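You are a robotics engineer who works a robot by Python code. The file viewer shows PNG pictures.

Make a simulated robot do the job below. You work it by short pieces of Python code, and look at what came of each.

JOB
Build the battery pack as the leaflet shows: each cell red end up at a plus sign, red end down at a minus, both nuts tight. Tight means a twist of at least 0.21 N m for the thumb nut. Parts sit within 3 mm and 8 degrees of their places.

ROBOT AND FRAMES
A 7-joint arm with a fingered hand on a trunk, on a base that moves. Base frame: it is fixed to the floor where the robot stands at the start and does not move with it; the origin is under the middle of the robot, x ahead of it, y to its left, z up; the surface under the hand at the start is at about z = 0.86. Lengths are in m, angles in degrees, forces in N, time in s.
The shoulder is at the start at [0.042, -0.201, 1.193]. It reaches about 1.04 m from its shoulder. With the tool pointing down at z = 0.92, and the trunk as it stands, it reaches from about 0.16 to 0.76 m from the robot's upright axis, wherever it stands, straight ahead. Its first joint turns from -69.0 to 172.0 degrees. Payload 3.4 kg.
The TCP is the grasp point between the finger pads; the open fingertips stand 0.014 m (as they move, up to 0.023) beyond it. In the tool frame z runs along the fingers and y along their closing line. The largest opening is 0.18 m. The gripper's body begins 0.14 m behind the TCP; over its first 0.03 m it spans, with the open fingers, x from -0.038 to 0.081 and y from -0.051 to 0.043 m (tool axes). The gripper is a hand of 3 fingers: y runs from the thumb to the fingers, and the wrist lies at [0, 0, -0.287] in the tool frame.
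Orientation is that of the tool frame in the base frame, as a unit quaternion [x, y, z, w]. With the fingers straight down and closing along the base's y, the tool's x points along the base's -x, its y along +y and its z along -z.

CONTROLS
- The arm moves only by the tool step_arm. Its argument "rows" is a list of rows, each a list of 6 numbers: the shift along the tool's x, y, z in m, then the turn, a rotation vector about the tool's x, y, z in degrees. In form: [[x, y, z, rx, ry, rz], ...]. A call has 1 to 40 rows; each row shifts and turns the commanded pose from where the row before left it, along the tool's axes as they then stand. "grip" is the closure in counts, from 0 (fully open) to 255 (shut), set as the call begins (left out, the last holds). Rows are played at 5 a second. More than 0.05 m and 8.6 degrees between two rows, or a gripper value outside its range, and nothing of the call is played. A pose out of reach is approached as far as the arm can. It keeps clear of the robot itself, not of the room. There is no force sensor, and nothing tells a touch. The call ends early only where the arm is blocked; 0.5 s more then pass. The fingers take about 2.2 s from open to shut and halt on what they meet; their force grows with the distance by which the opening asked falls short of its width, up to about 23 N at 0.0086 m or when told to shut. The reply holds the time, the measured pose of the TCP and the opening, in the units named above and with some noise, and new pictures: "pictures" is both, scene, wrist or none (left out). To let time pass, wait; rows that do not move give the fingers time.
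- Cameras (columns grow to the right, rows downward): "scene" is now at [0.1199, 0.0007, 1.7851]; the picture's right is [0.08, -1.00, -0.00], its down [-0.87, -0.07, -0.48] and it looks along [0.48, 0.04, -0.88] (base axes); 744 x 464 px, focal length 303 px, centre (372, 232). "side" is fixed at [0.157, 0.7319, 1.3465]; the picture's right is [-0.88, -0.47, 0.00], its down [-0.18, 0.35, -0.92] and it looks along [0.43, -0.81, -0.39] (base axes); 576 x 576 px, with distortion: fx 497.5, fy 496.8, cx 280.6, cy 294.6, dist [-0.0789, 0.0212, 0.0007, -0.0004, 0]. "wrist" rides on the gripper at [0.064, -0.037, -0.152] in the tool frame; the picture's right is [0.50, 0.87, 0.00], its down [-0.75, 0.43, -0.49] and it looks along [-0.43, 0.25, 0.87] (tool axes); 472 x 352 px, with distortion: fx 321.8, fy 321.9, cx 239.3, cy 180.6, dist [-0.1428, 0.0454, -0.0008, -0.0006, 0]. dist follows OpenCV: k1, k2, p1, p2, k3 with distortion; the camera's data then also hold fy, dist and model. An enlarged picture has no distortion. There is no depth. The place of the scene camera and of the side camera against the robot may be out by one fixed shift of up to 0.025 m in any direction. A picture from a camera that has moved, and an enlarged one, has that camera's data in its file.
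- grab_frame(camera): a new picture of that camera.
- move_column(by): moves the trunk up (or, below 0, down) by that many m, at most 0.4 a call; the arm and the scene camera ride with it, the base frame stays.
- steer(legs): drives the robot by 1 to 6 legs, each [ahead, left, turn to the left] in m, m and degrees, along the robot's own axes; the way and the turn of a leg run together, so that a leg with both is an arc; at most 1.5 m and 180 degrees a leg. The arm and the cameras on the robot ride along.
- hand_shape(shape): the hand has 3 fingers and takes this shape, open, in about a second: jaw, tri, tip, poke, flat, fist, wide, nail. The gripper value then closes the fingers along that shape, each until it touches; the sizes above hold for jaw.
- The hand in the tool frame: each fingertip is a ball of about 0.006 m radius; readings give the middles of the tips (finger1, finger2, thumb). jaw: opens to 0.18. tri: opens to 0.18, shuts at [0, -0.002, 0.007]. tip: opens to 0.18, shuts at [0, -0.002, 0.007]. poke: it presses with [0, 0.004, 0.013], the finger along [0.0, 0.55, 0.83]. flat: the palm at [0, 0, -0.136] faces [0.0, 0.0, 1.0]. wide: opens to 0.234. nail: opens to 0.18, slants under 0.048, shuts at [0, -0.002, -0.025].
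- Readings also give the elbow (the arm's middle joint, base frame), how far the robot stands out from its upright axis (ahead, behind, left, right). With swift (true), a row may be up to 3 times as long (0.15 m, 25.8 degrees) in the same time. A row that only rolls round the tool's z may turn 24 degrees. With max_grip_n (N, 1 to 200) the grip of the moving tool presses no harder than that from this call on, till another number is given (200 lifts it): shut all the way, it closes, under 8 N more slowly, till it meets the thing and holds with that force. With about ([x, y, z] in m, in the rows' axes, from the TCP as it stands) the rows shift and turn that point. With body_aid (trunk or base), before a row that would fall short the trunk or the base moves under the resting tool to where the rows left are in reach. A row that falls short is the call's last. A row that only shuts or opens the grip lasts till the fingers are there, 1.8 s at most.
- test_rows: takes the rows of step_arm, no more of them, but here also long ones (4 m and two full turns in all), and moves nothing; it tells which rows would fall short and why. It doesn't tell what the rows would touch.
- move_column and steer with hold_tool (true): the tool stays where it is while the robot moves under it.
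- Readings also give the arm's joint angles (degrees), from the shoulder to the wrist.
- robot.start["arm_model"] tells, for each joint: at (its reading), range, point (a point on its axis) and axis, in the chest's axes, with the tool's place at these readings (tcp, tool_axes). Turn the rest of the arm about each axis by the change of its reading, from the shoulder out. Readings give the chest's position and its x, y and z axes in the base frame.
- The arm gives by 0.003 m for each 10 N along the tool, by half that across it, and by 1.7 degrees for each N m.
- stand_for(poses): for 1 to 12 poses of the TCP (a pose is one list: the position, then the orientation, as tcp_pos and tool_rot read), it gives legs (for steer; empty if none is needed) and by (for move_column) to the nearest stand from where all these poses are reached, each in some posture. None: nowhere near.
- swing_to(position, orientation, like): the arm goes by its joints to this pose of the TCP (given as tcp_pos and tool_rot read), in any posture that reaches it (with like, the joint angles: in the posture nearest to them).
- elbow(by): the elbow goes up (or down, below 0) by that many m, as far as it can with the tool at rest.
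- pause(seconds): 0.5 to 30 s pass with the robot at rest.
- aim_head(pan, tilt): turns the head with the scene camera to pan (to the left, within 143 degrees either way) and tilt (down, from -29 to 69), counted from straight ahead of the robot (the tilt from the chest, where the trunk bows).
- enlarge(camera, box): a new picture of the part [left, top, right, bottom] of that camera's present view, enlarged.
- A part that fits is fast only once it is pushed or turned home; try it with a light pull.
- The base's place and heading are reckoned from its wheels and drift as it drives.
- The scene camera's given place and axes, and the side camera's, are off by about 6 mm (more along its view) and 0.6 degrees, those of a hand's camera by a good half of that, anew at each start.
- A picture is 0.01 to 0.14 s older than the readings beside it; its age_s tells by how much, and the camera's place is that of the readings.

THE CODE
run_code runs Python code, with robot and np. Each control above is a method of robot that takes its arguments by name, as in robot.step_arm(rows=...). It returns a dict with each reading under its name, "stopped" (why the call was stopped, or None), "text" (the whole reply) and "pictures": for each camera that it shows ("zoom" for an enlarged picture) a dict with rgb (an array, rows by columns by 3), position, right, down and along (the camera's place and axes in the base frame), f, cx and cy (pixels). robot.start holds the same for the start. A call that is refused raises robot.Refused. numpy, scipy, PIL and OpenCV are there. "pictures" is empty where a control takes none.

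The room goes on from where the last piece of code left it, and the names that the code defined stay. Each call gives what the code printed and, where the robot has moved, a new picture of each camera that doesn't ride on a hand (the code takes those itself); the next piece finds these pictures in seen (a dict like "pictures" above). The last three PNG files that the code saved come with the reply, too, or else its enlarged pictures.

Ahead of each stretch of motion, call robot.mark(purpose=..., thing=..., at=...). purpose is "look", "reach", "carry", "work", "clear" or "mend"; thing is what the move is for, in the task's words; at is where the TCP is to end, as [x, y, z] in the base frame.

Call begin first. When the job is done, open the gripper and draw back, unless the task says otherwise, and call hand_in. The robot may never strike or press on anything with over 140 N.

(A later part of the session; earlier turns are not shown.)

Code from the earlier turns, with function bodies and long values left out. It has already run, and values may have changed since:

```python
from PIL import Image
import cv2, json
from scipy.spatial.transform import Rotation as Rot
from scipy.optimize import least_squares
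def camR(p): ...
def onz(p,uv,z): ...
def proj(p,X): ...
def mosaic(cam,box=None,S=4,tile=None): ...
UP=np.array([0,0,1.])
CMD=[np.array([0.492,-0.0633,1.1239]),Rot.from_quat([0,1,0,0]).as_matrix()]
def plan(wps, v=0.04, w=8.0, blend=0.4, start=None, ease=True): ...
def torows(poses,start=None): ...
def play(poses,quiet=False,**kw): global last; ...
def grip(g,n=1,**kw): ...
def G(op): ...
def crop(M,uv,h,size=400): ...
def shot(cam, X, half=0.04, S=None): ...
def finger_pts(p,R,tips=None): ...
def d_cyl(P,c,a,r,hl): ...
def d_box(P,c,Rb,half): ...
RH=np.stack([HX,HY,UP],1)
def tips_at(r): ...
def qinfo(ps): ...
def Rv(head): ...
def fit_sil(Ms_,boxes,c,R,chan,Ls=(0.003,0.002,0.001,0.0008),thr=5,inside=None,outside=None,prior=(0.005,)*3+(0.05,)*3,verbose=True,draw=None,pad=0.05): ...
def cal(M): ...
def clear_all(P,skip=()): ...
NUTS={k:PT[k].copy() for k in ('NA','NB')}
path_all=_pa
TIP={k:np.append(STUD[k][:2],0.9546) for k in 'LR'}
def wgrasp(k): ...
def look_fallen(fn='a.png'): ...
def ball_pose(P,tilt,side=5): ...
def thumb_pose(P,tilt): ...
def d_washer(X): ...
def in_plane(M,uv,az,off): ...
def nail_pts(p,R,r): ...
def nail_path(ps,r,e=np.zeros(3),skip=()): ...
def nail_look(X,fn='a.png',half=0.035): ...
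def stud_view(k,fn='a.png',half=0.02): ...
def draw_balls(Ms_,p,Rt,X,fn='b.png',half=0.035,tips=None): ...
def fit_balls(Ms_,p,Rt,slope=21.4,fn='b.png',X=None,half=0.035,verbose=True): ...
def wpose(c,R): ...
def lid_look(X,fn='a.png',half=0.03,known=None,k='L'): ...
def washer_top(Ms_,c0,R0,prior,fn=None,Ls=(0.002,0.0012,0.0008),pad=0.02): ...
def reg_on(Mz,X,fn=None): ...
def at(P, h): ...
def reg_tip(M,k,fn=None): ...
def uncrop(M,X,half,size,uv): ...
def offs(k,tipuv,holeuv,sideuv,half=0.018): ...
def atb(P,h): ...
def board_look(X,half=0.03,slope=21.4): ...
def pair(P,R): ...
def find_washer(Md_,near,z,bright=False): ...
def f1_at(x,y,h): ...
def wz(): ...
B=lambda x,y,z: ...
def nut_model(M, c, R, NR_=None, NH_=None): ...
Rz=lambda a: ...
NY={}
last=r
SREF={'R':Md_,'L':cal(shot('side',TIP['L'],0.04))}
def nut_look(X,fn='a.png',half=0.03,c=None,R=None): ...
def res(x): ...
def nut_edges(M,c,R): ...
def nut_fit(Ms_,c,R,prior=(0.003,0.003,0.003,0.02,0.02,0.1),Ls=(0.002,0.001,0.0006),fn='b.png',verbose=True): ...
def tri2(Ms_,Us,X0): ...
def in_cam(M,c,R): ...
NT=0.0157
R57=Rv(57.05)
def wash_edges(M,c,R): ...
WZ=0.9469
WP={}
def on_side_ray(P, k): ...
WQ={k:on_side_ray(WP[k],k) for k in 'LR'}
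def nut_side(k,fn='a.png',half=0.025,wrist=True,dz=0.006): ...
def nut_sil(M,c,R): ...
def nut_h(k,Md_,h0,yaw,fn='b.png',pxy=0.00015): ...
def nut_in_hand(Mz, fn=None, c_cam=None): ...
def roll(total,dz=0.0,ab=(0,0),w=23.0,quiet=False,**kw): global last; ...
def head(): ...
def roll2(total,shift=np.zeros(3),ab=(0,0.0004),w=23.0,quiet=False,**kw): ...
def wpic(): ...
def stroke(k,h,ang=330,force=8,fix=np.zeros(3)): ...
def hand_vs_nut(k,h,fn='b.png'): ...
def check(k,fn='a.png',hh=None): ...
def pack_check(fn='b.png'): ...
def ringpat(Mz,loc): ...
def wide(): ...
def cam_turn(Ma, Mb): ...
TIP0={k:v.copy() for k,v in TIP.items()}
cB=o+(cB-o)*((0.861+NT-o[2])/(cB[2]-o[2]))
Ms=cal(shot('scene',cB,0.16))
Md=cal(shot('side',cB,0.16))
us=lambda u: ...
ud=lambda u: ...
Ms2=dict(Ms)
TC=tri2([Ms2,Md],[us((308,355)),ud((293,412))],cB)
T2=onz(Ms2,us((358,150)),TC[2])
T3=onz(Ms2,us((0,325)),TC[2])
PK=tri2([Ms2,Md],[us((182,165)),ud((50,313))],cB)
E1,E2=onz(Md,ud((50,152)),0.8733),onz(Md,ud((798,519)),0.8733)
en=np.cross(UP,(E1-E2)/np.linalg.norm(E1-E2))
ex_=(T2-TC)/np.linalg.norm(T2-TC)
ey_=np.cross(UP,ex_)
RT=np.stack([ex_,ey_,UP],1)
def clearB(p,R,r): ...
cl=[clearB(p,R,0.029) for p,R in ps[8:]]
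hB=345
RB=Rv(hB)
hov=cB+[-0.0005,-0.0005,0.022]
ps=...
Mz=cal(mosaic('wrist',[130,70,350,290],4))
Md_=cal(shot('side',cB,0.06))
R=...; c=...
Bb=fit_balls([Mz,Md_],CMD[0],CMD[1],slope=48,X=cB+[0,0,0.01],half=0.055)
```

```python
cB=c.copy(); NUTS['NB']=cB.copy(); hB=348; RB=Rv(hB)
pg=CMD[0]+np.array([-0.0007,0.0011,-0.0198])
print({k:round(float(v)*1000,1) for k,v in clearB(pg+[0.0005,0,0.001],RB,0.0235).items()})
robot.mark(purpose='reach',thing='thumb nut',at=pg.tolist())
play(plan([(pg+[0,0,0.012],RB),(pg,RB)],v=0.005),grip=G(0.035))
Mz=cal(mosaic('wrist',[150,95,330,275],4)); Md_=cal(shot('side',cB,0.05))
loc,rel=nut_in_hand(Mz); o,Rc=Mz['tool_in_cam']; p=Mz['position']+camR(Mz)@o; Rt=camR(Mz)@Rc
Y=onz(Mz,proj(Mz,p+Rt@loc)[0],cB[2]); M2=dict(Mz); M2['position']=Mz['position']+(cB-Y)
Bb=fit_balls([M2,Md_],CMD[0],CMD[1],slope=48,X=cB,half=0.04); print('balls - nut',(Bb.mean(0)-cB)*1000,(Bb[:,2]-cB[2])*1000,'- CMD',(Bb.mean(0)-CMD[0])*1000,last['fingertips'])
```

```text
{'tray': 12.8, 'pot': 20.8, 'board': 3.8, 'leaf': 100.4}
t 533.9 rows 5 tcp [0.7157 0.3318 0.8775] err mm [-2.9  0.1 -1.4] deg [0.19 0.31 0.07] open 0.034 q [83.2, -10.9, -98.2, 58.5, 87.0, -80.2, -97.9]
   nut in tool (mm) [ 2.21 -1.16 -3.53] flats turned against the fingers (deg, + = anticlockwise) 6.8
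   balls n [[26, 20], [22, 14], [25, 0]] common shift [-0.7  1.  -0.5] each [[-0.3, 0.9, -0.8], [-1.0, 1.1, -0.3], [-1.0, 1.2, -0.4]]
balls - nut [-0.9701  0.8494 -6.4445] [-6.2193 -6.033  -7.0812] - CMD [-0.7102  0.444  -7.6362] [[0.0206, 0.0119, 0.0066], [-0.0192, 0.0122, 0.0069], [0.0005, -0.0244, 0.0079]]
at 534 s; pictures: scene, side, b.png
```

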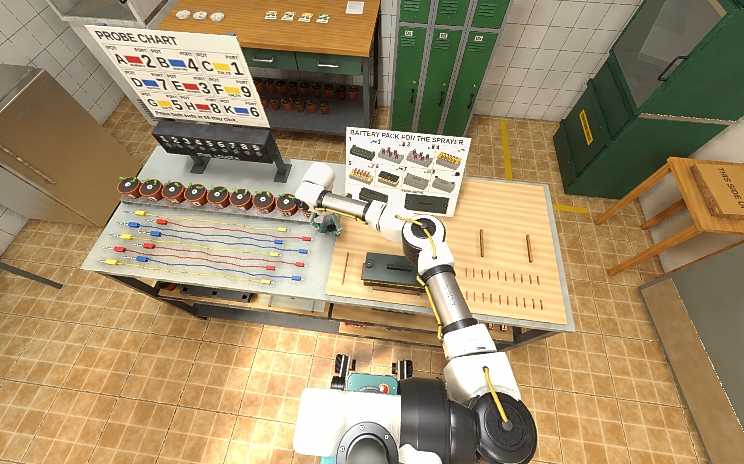

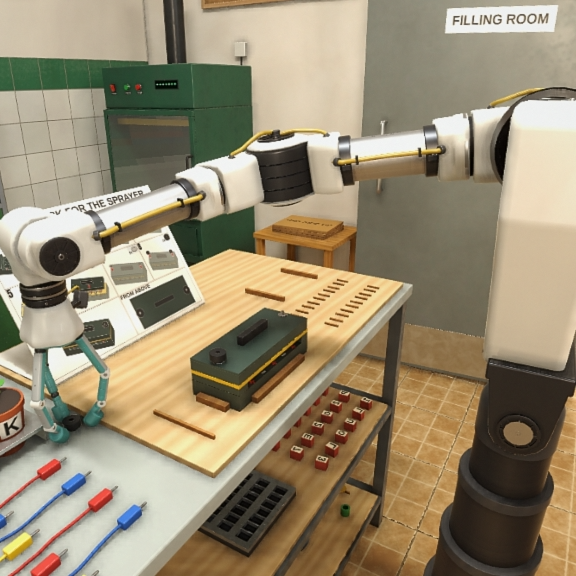

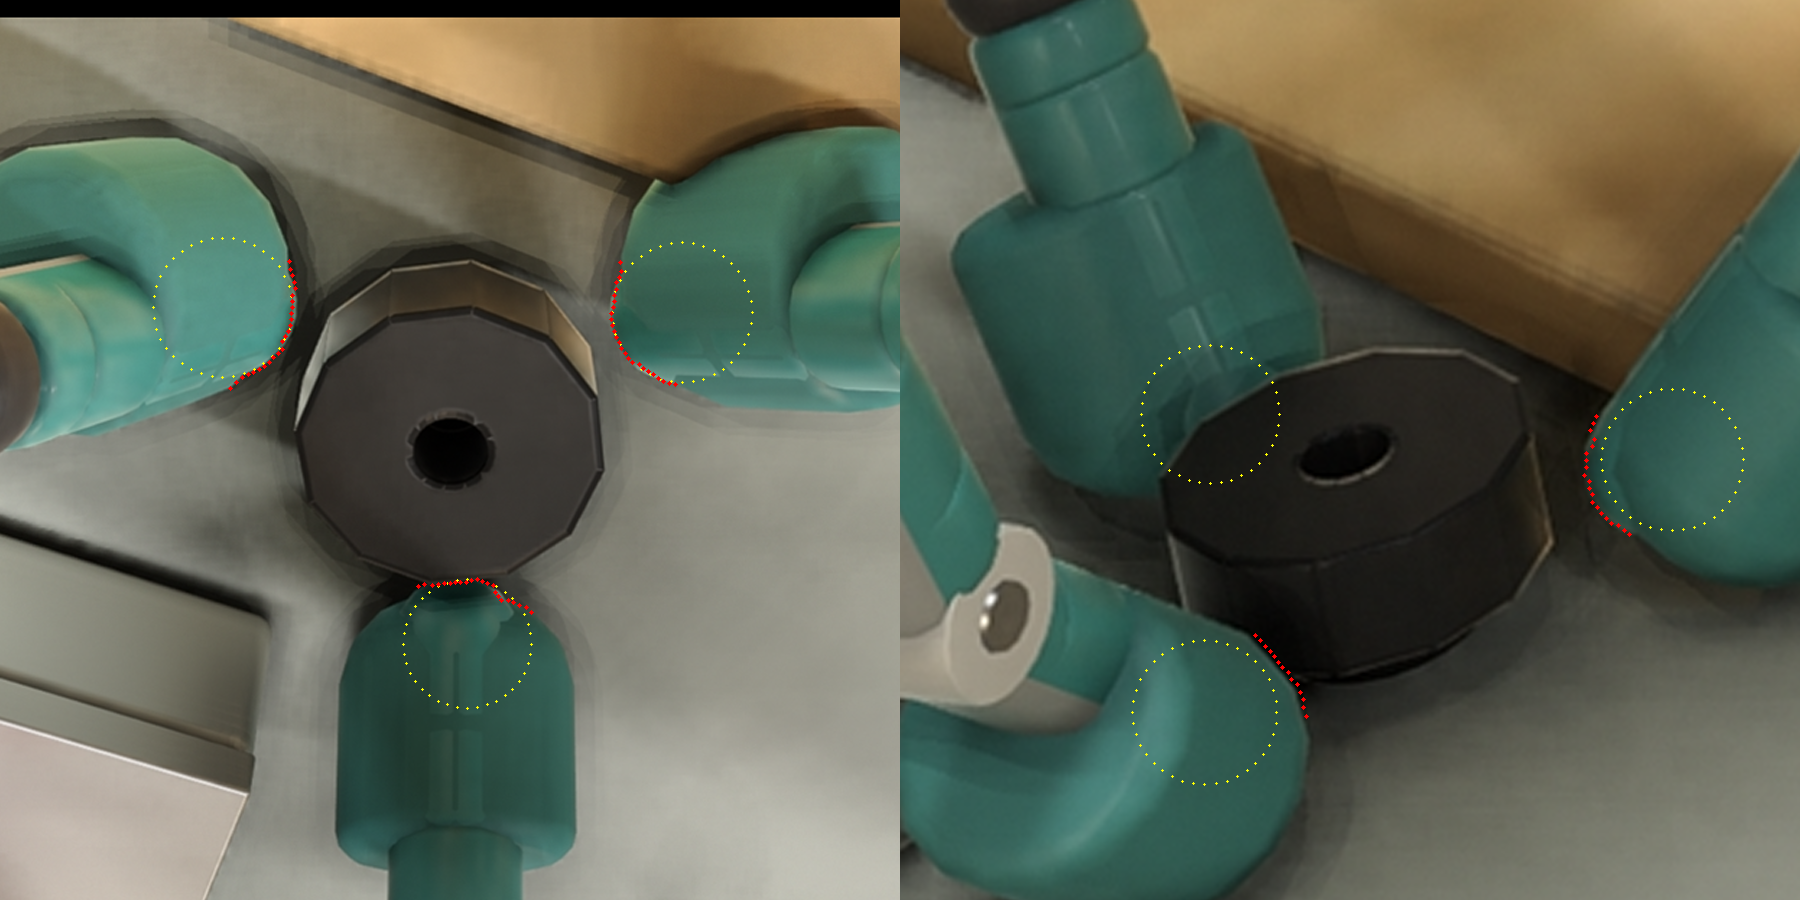

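```python
grip(G(0.016),1,max_grip_n=8); print(last['fingertips'])
Mz,Md_=nut_look(cB)
loc,rel=nut_in_hand(Mz); o,Rc=Mz['tool_in_cam']; p=Mz['position']+camR(Mz)@o; Rt=camR(Mz)@Rc
Y=onz(Mz,proj(Mz,p+Rt@loc)[0],cB[2])
c,R=nut_fit([Mz,Md_],Y,Rz(hB+15+rel),prior=(0.003,0.003,0.002,0.03,0.03,0.05)); print(c,(c-cB)*1000,Rot.from_matrix(R).as_euler('xyz',degrees=True),'vs CMD',CMD[1].T@(c-CMD[0])*1000)
```

```text
t 535.0 rows 1 tcp [0.7156 0.3315 0.8775] err mm [-3.  -0.2 -1.4] deg [0.19 0.31 0.07] open 0.0225 q [83.2, -10.9, -98.2, 58.6, 87.0, -80.2, -97.8]
[[0.0145, 0.0093, 0.0066], [-0.0162, 0.0095, 0.0068], [0.0008, -0.0161, 0.007]]
   nut in tool (mm) [ 1.17 -0.08 -3.52] flats turned against the fingers (deg, + = anticlockwise) 7.0
   sil ['wrist', 'side'] [65, 38] med 0.28 sd [0.07 0.08 0.11] [0.58 0.72 1.58]
[0.7181 0.3324 0.8785] [-0.8005  1.1212  0.7905] [0.6761 0.5385 9.7454] vs CMD [-0.5878  0.6776  0.4012]
at 535 s; pictures: scene, side, a.png, b.png
```

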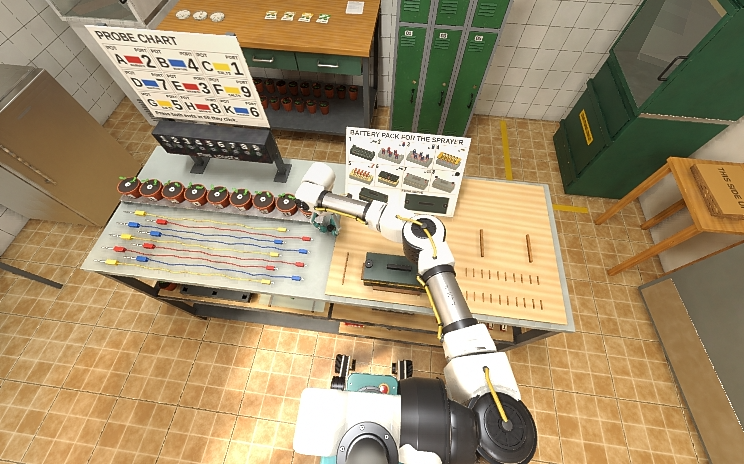

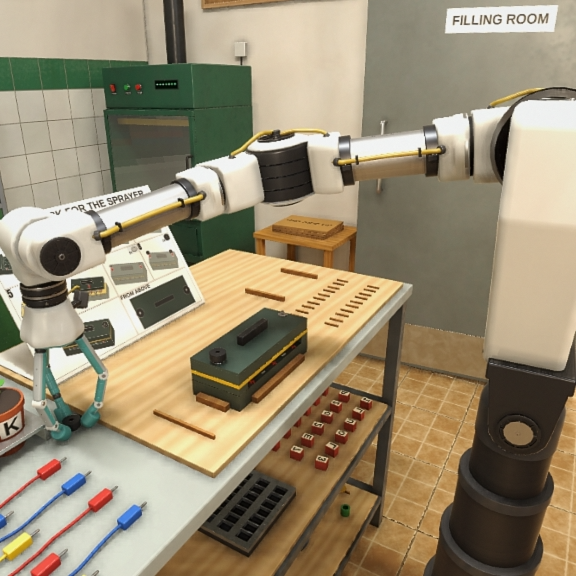

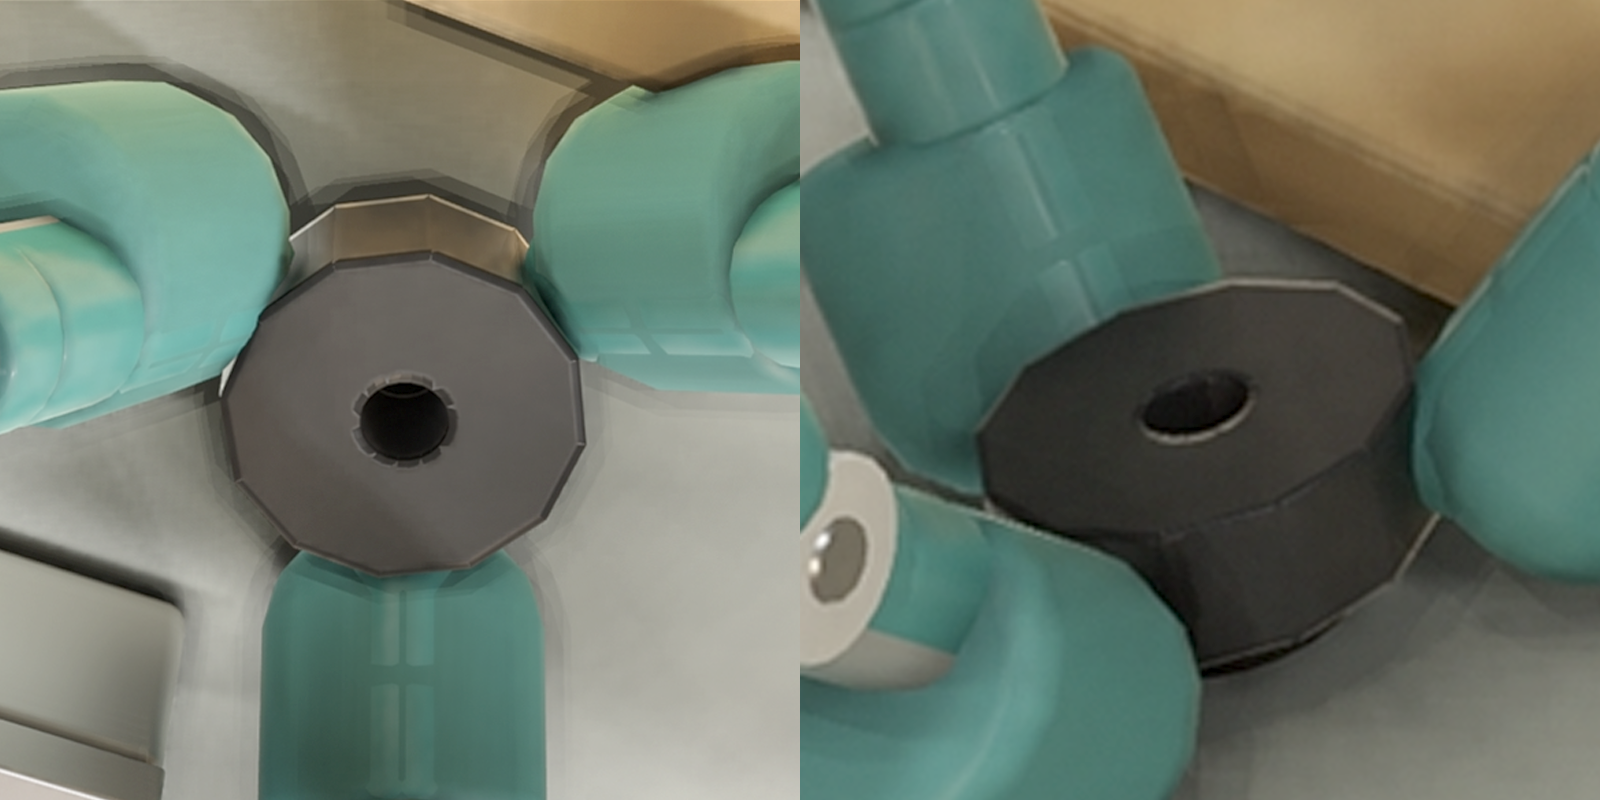

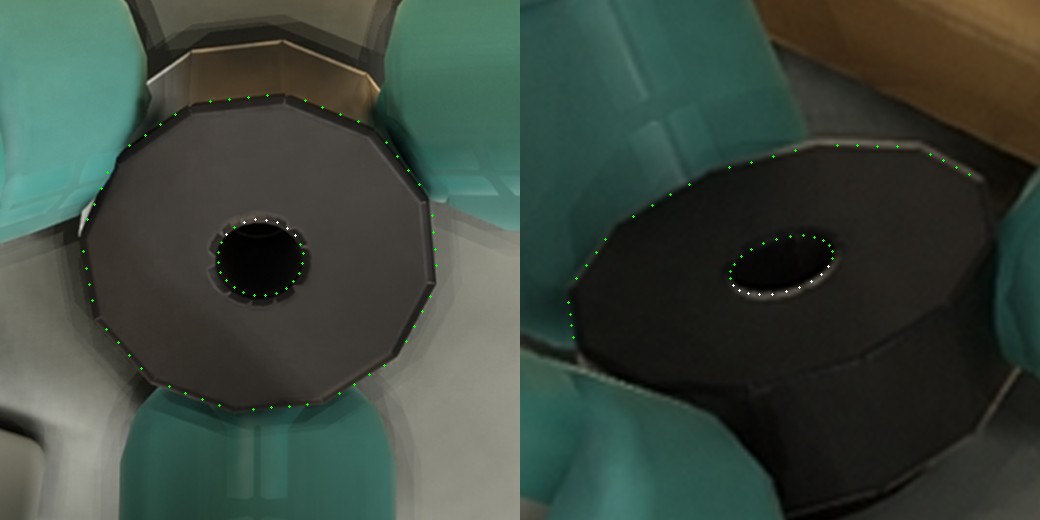

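```python
INH=CMD[1].T@(c-CMD[0]); RNB=R.copy()
Md=cal(shot('side',TIP['R'],0.04)); dR=reg_tip(SREF['R'],'R')-reg_tip(Md,'R'); print('right stud moved',dR*1000)
cw,Rw=fit_sil([Md],wash_edges,np.append(TIP['R'][:2],WZ),RH,lambda I:I,Ls=(0.0012,0.0008,0.0005),thr=2,prior=(0.002,0.002,0.00002,0.002,0.002,0.002),draw='c.png',pad=0.015); print('washer moved',(cw-WP['R'])*1000)
Ml=cal(shot('side',TIP['L'],0.04)); nut_h('L',Ml,0.008,22,fn='b.png',pxy=0.0006)
ctop=TIP['R']+[dR[0],dR[1],NT+0.004]; pf=ctop-R57@INH+[0,0.0005,0]
ps=plan([(CMD[0]+[0,0,0.05],RB,0.012),(np.array([0.685,0.275,0.99]),RB),(np.array([0.60,0.10,1.01]),Rv(25)),(pf+[0.004,0.008,0.03],R57),(pf,R57,0.009)],v=0.032,blend=0.45)
ex=np.array([np.append(INH+[0,0,0.002],0.014)])
print(qinfo(ps),path_all(ps,0.02,extra=ex,skip=('nutNB',))); cl=[clearB(p,R,0.02) for p,R in ps[:12]]; print({k:round(min(c_[k] for c_ in cl)*1000,1) for k in cl[0]})
```

```text
sil ['side'] [36] med 0.14 sd [0.14 0.19 0.05] [0.29 0.29 0.29]
   sil ['side'] [36] med 0.18 sd [0.14 0.2  0.05] [0.29 0.29 0.29]
right stud moved [-0.589  -0.0543 -0.0002]
   sil ['side'] [120] med 0.35 sd [0.08 0.11 0.02] [0.11 0.11 0.11]
washer moved [-0.9411  0.0643 -0.    ]
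   nut top - tip [-0.67 -0.56  8.13] tilt, yaw mod 30 [0.5 0.2] 21.8
{'rows': 22, 'elbow': np.float64(135.0), 'q6': np.float64(-88.0), 'q7': np.float64(-157.0), 'ikerr': np.float64(0.0)} {'pack': 12.7, 'stud': 3.6, 'board': 4.4}
{'tray': np.float64(13.3), 'pot': np.float64(21.5), 'board': np.float64(8.7), 'leaf': np.float64(87.1)}
at 535 s; pictures: c.png, b.png
```

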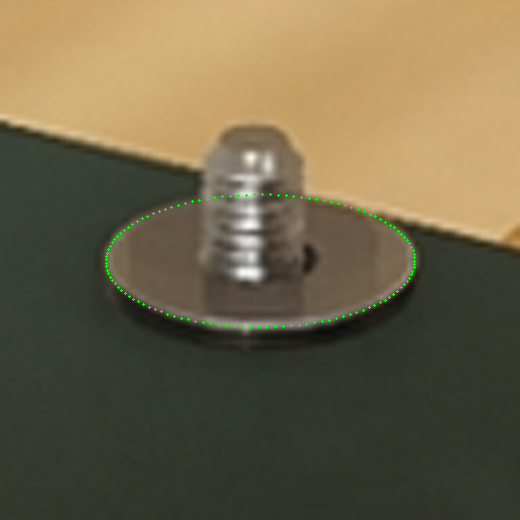

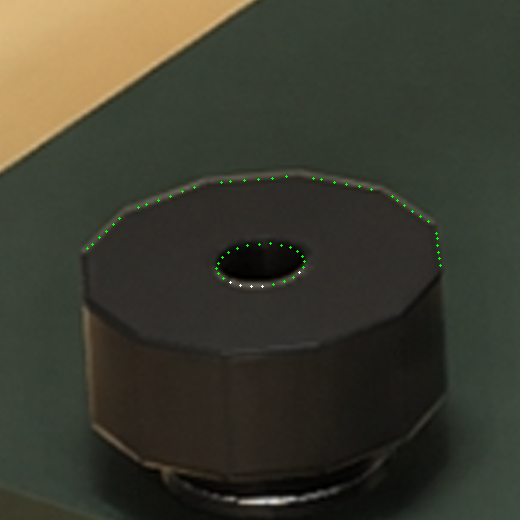

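```python
TIP['R']=TIP0['R']+[dR[0],dR[1],0]; WQ['R']=WQ['R']+np.append((cw-WP['R'])[:2],0)
robot.mark(purpose='carry',thing='thumb nut',at=pf.tolist())
play(ps); NUTS.pop('NB')
X=TIP['R']+[0,0,0.01]
Mz,Md_=nut_look(X,c=ctop,R=R57@RB.T@RNB,fn='b.png')
ims=[]
for M in (Mz,Md_):
    Y=WQ['R']; im,A,_=crop(M,proj(M,Y)[0],0.014*M['f']/np.linalg.norm(Y-M['position']),800); im=(255*(im/255.)**0.7).astype(np.uint8)
    for q in proj(M,Y+wash_edges(M,0,0)[0][::3]): u=A@np.append(q,1); cv2.circle(im,(int(round(u[0])),int(round(u[1]))),1,(255,0,0),-1)
    ims.append(im)
Image.fromarray(np.hstack(ims)).save('a.png')
```

```text
t 540.0 rows 22 tcp [ 0.5384 -0.0265  0.9721] err mm [-1.9 -0.5 -2.6] deg [0.28 0.15 0.18] open 0.0236 q [91.1, 53.6, -94.9, 135.0, 86.8, -86.6, -155.8]
at 540 s; pictures: scene, side, b.png, a.png
```

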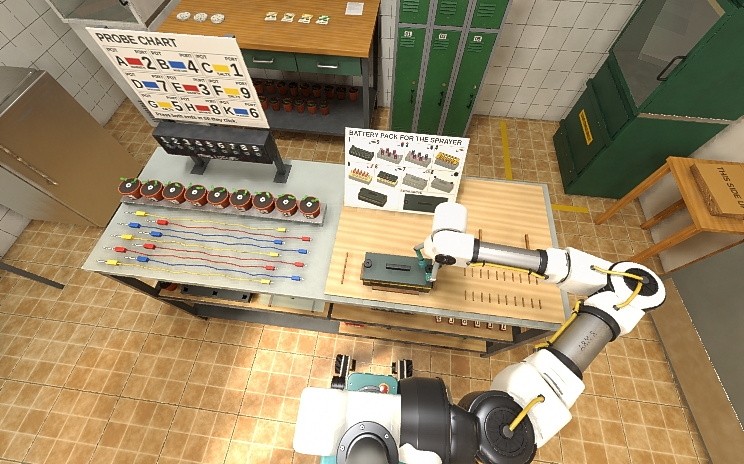

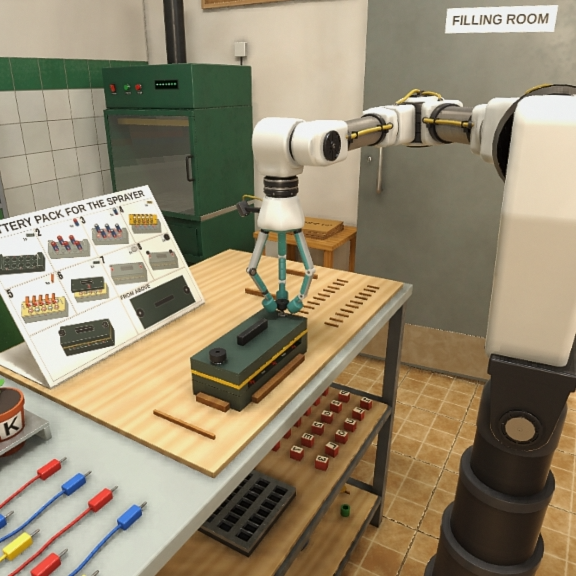

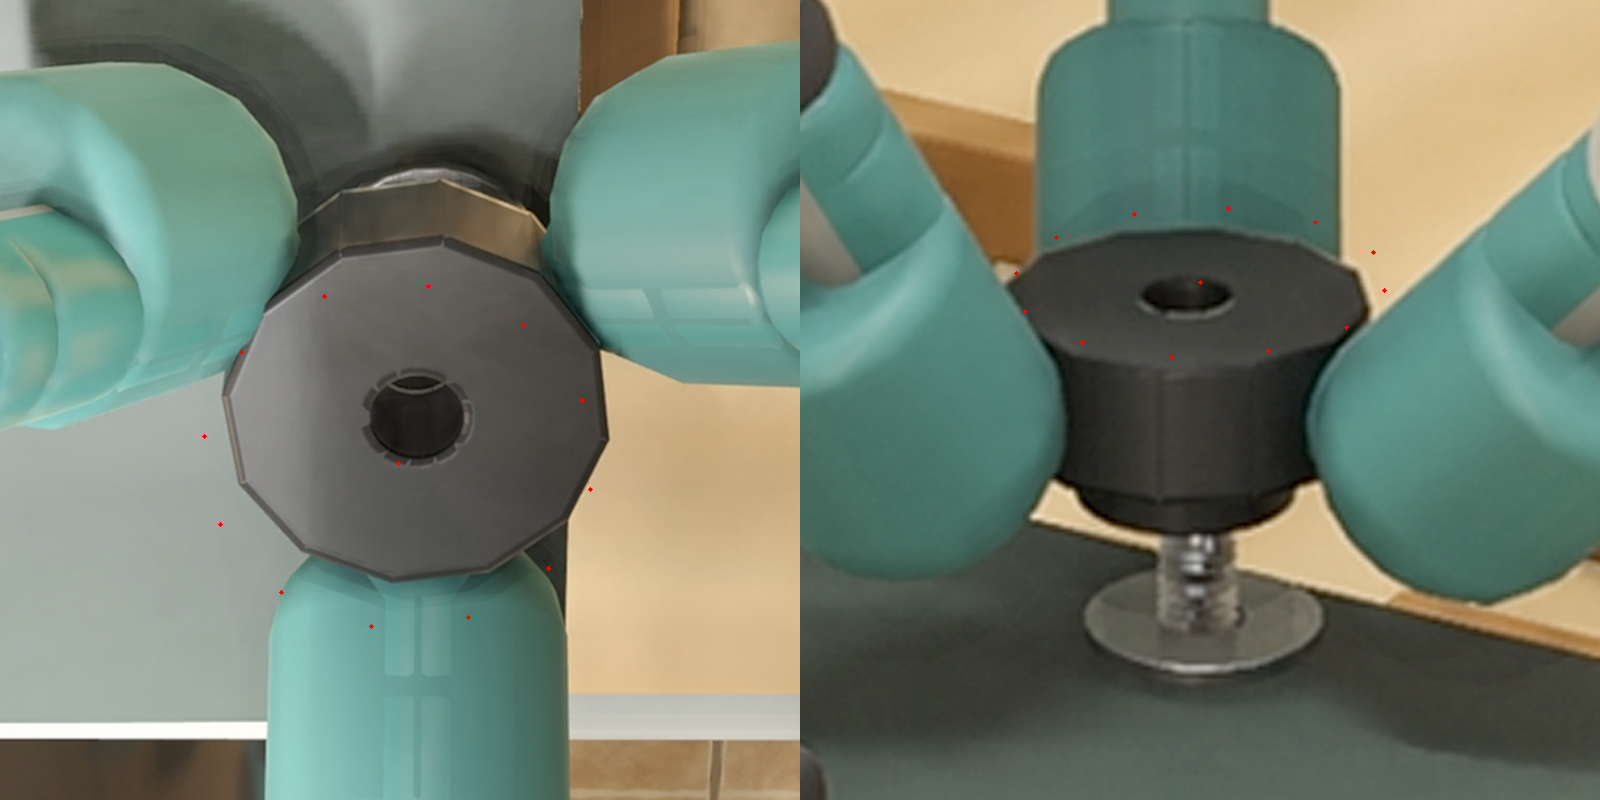

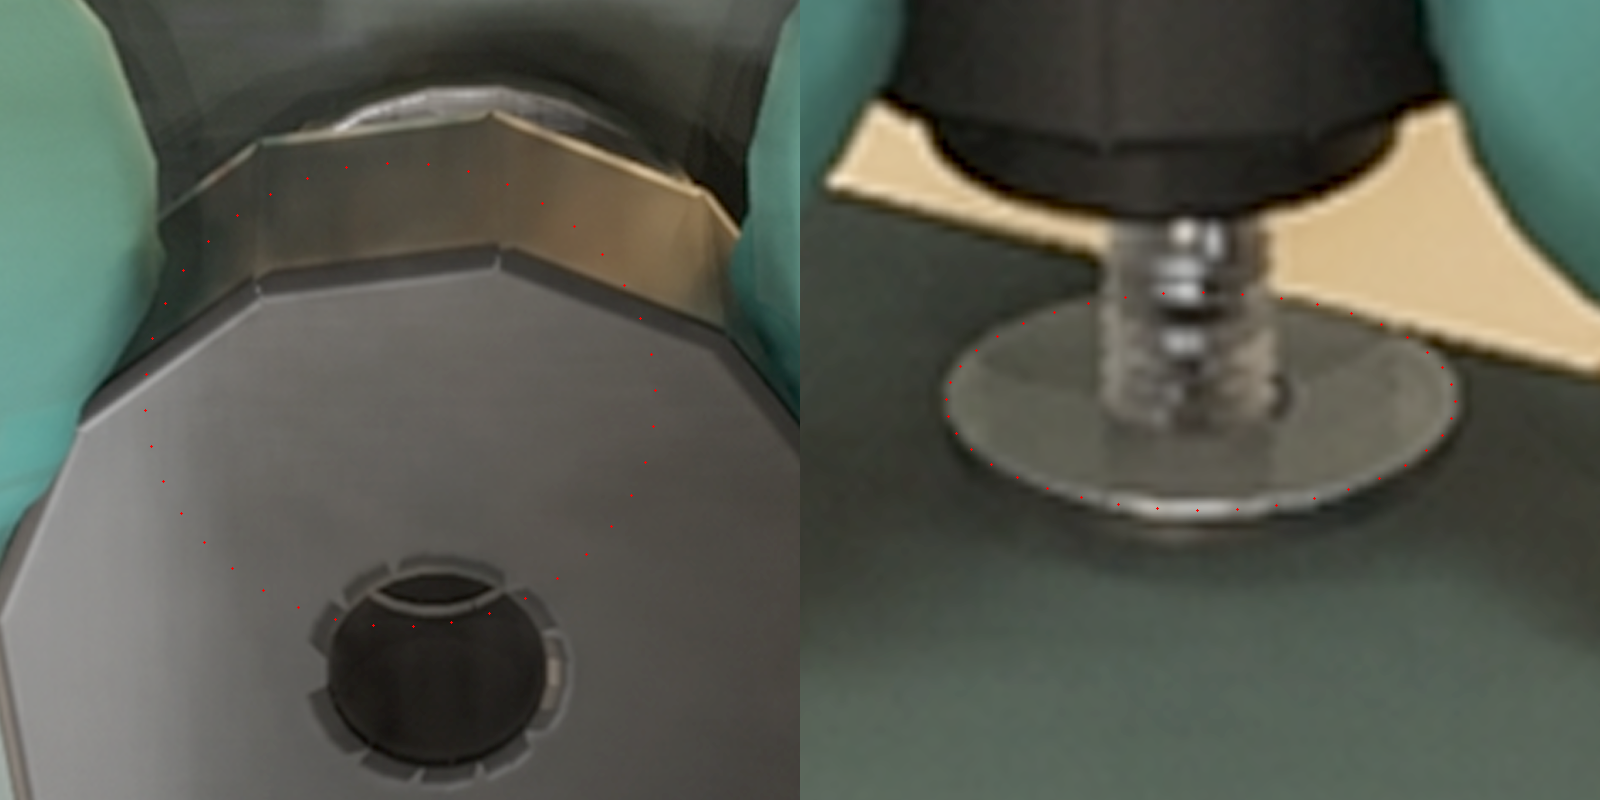

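```python
Y=WQ['R']
pts=[(335,129),(370,109),(420,99),(470,96),(520,99),(570,109),(620,131),(660,160)]
P=np.array([onz(Mz,uncrop(Mz,Y,0.014,800,u),Y[2]) for u in pts])
f=least_squares(lambda x:np.linalg.norm(P[:,:2]-x,axis=1)-0.0089,Y[:2],x_scale=1e-3); sh=np.append(Y[:2]-f.x,0); print('wrist shift',sh*1000,np.round(f.fun*1000,2))
M2=dict(Mz); M2['position']=Mz['position']+sh
for u in ((581,20),(580,100),(567,540),(565,620)): print('lid edge',np.round(RH.T@(onz(M2,uncrop(Mz,X,0.03,800,u),0.9451)-TIP['R'])*1000,1))
c0=tri2([M2,Md_],[uncrop(Mz,X,0.03,800,(417,417)),uncrop(Md_,X,0.03,800,(386,295))],ctop); print('hole',(c0-TIP['R'])*1000)
c,R=nut_fit([M2,Md_],c0,R57@RB.T@RNB,prior=(0.001,0.001,0.001,0.015,0.015,0.1),Ls=(0.0008,0.0005))
print('top - tip',(c-TIP['R'])*1000,'bottom - tip',(c-NT*R[:,2]-TIP['R'])*1000,Rot.from_matrix(R).as_euler('xyz',degrees=True))
```

```text
wrist shift [-2.4343  2.7516  0.    ] [ 0.05  0.14 -0.04 -0.13 -0.11 -0.01  0.06  0.09]
lid edge [ 20.5 -11.1  -9.5]
lid edge [ 14.  -11.3  -9.5]
lid edge [-26.4 -11.8  -9.5]
lid edge [-34.7 -11.9  -9.5]
hole [ 0.6528  1.2094 18.8929]
   sil ['wrist', 'side'] [70, 44] med 0.23 sd [0.08 0.06 0.09] [0.55 0.52 1.92]
top - tip [ 0.6851  1.3094 19.0803] bottom - tip [0.4661 1.5322 3.3834] [ 0.9398 -0.6458 78.9889]
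at 540 s; pictures: b.png
```

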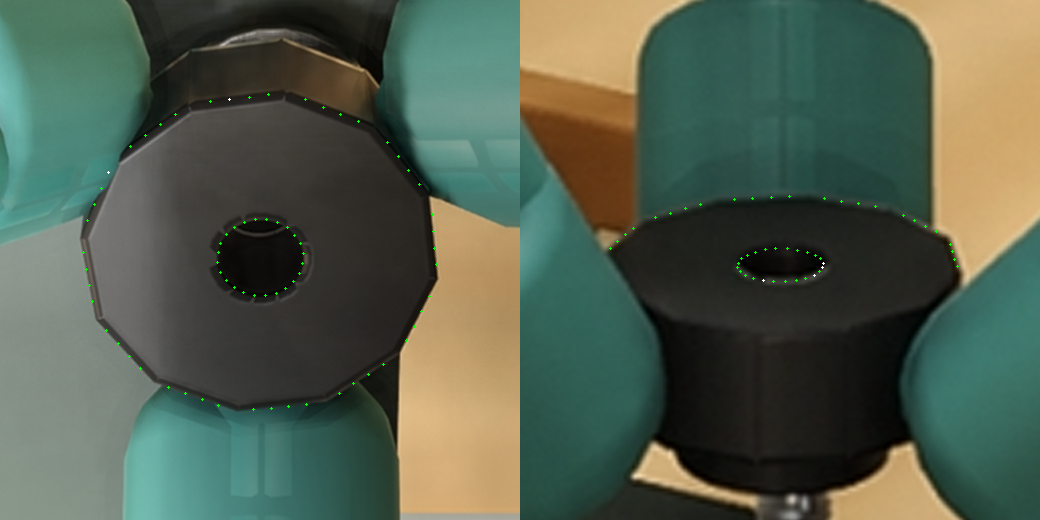

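```python
p1=CMD[0]+np.array([-0.0007,-0.0011,-0.0015]); p2=p1+[0,0,-0.0055]
robot.mark(purpose='carry',thing='thumb nut',at=p2.tolist())
play(plan([(p1,R57),(p2,R57)],v=0.002,blend=0.2))
Mz,Md_=nut_side('R'); h,yw=nut_h('R',Md_,0.0125,79,fn='b.png',pxy=0.0005); loc,rel=nut_in_hand(Mz)
```

```text
t 541.2 rows 5 tcp [ 0.5371 -0.0271  0.965 ] err mm [-2.5  0.  -2.7] deg [0.39 0.12 0.32] open 0.0236 q [90.3, 53.9, -95.3, 135.2, 85.7, -86.1, -156.0]
   nut top - tip [ 0.17  0.07 12.37] tilt, yaw mod 30 [ 0.2 -0.4] 19.3
   nut in tool (mm) [ 1.15 -0.76 -3.5 ] flats turned against the fingers (deg, + = anticlockwise) 7.6
at 541 s; pictures: scene, side, a.png, b.png
```

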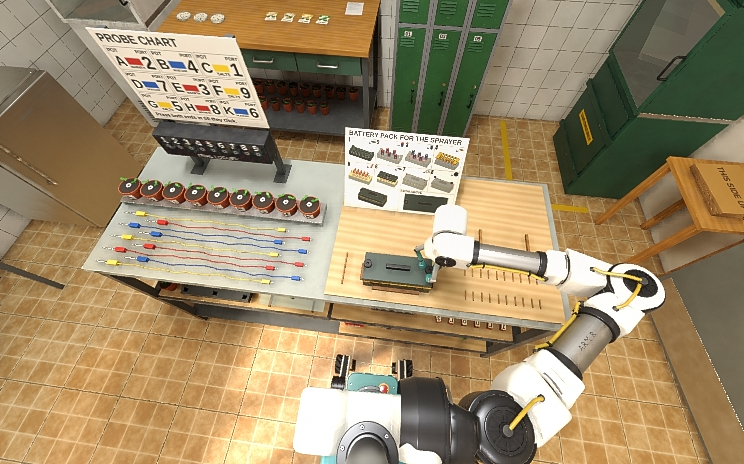

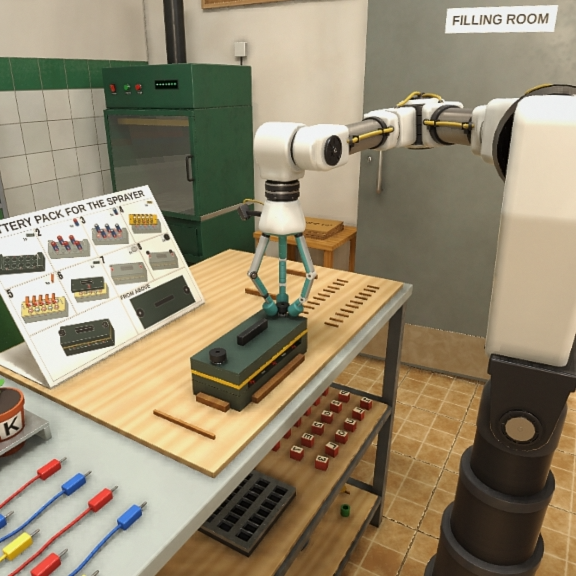

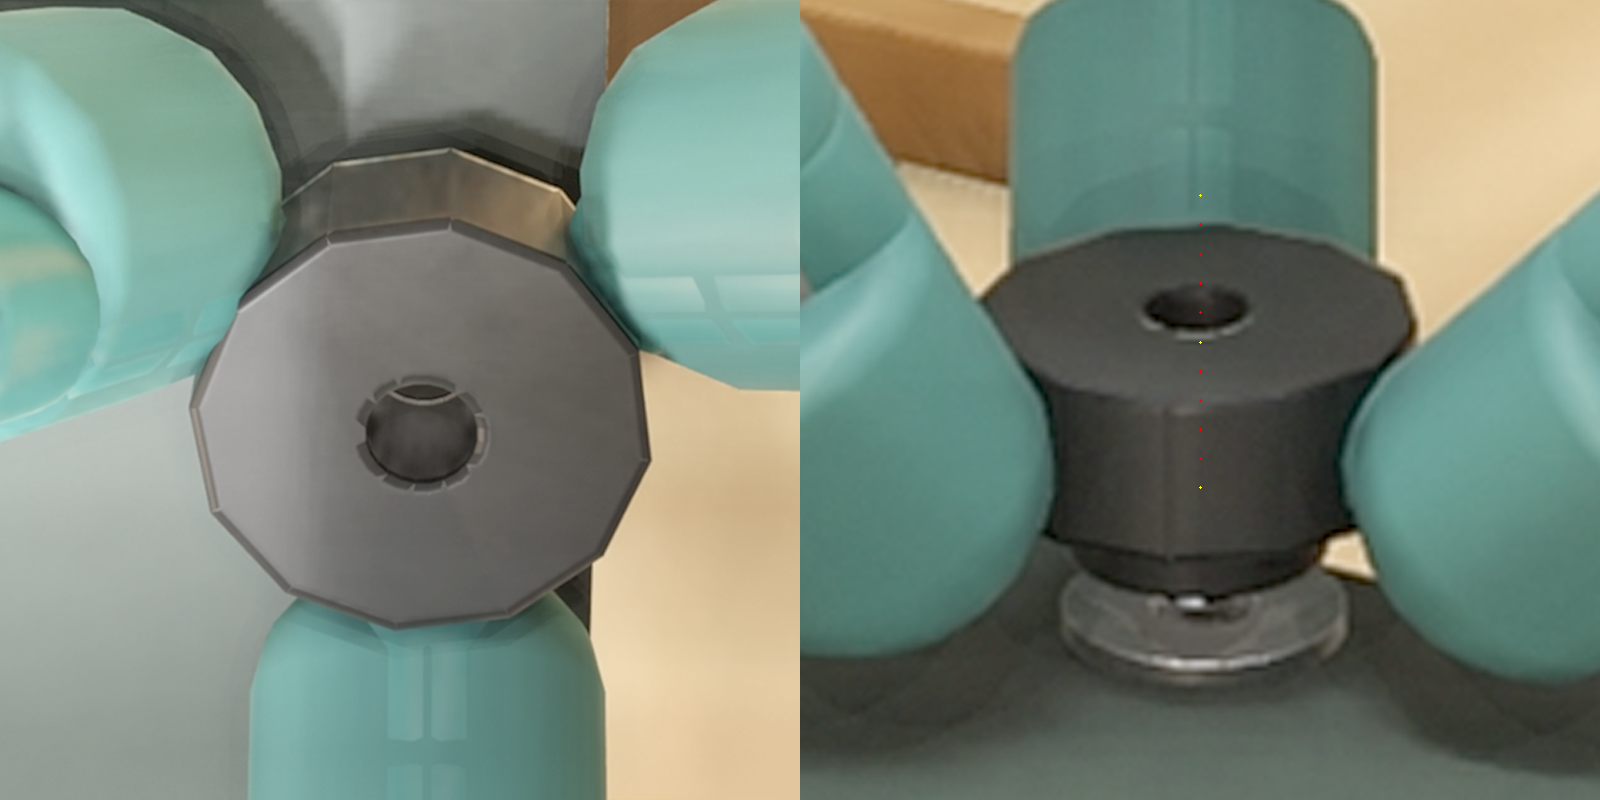

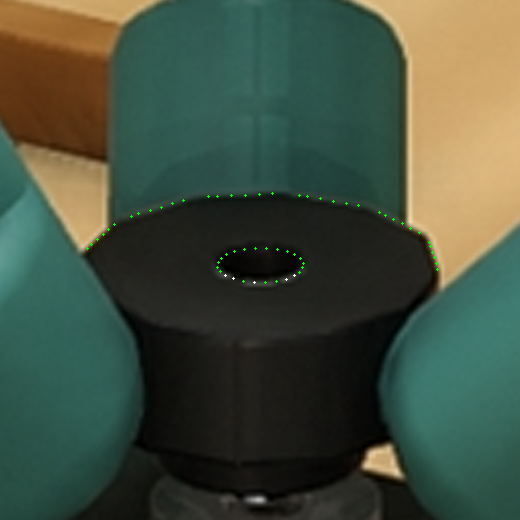

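```python
robot.mark(purpose='work',thing='thumb nut',at=(CMD[0]-[0,0,0.0016]).tolist())
ps_shift=np.array([0,0,-0.0016])
roll2(322,ps_shift,ab=(0.0005,-0.0002),w=22)
_,r1=nut_in_hand(wpic())
grip(G(0.037),1,quiet=True)
_,r2=nut_in_hand(wpic())
roll2(-333,[0,0,0.0007],ab=(0.0005,-0.0002))
Mz,Md_=nut_side('R'); h2,yw=nut_h('R',Md_,h-0.0009,head()+15+r2-3,pxy=0.0003,fn=None); print('sank',(h-h2)*1000); h=h2
dd=hand_vs_nut('R',h)
```

```text
t 544.8 rows 16 tcp [ 0.5377 -0.0282  0.9635] err mm [-2.  -0.7 -2.6] deg [-0.01  0.23 -0.01] open 0.0236 q [83.9, 53.8, -88.4, 135.0, 84.3, -90.3, 165.9]
   nut in tool (mm) [ 0.7  -0.95 -3.5 ] flats turned against the fingers (deg, + = anticlockwise) 6.4
   nut in tool (mm) [ 0.36 -0.98 -3.5 ] flats turned against the fingers (deg, + = anticlockwise) 5.5
t 550.0 rows 16 tcp [ 0.5365 -0.0265  0.9625] err mm [-3.1  0.7 -4.3] deg [0.29 0.29 0.27] open 0.0377 q [90.5, 53.8, -95.6, 135.2, 85.7, -85.9, -166.8]
   nut top - tip [ 0.14  0.07 11.4 ] tilt, yaw mod 30 [ 0.3 -0.4] 27.3
sank 0.9651927615481615
   nut in tool (mm) [ 1.16 -0.08 -3.5 ] flats turned against the fingers (deg, + = anticlockwise) 2.2
   balls n [[27, 0], [20, 18], [24, 13]] common shift [-0.6  0.4 -1.8] each [[-0.7, -0.2, -1.6], [-0.5, 1.2, -1.7], [-0.5, 0.1, -2.1]]
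   wrist shift [-0.3  0.3  0. ] balls - nut top [-0.8  0.3 -8.1] [-8.2 -8.  -8.3] tool(cam) - nut top [-0.6  0.5 -2.4] CMD - nut top [ 0.2 -0.5  0.8] reading - nut top [-2.9  0.3 -3.5]
at 550 s; pictures: scene, side, a.png, b.png
```

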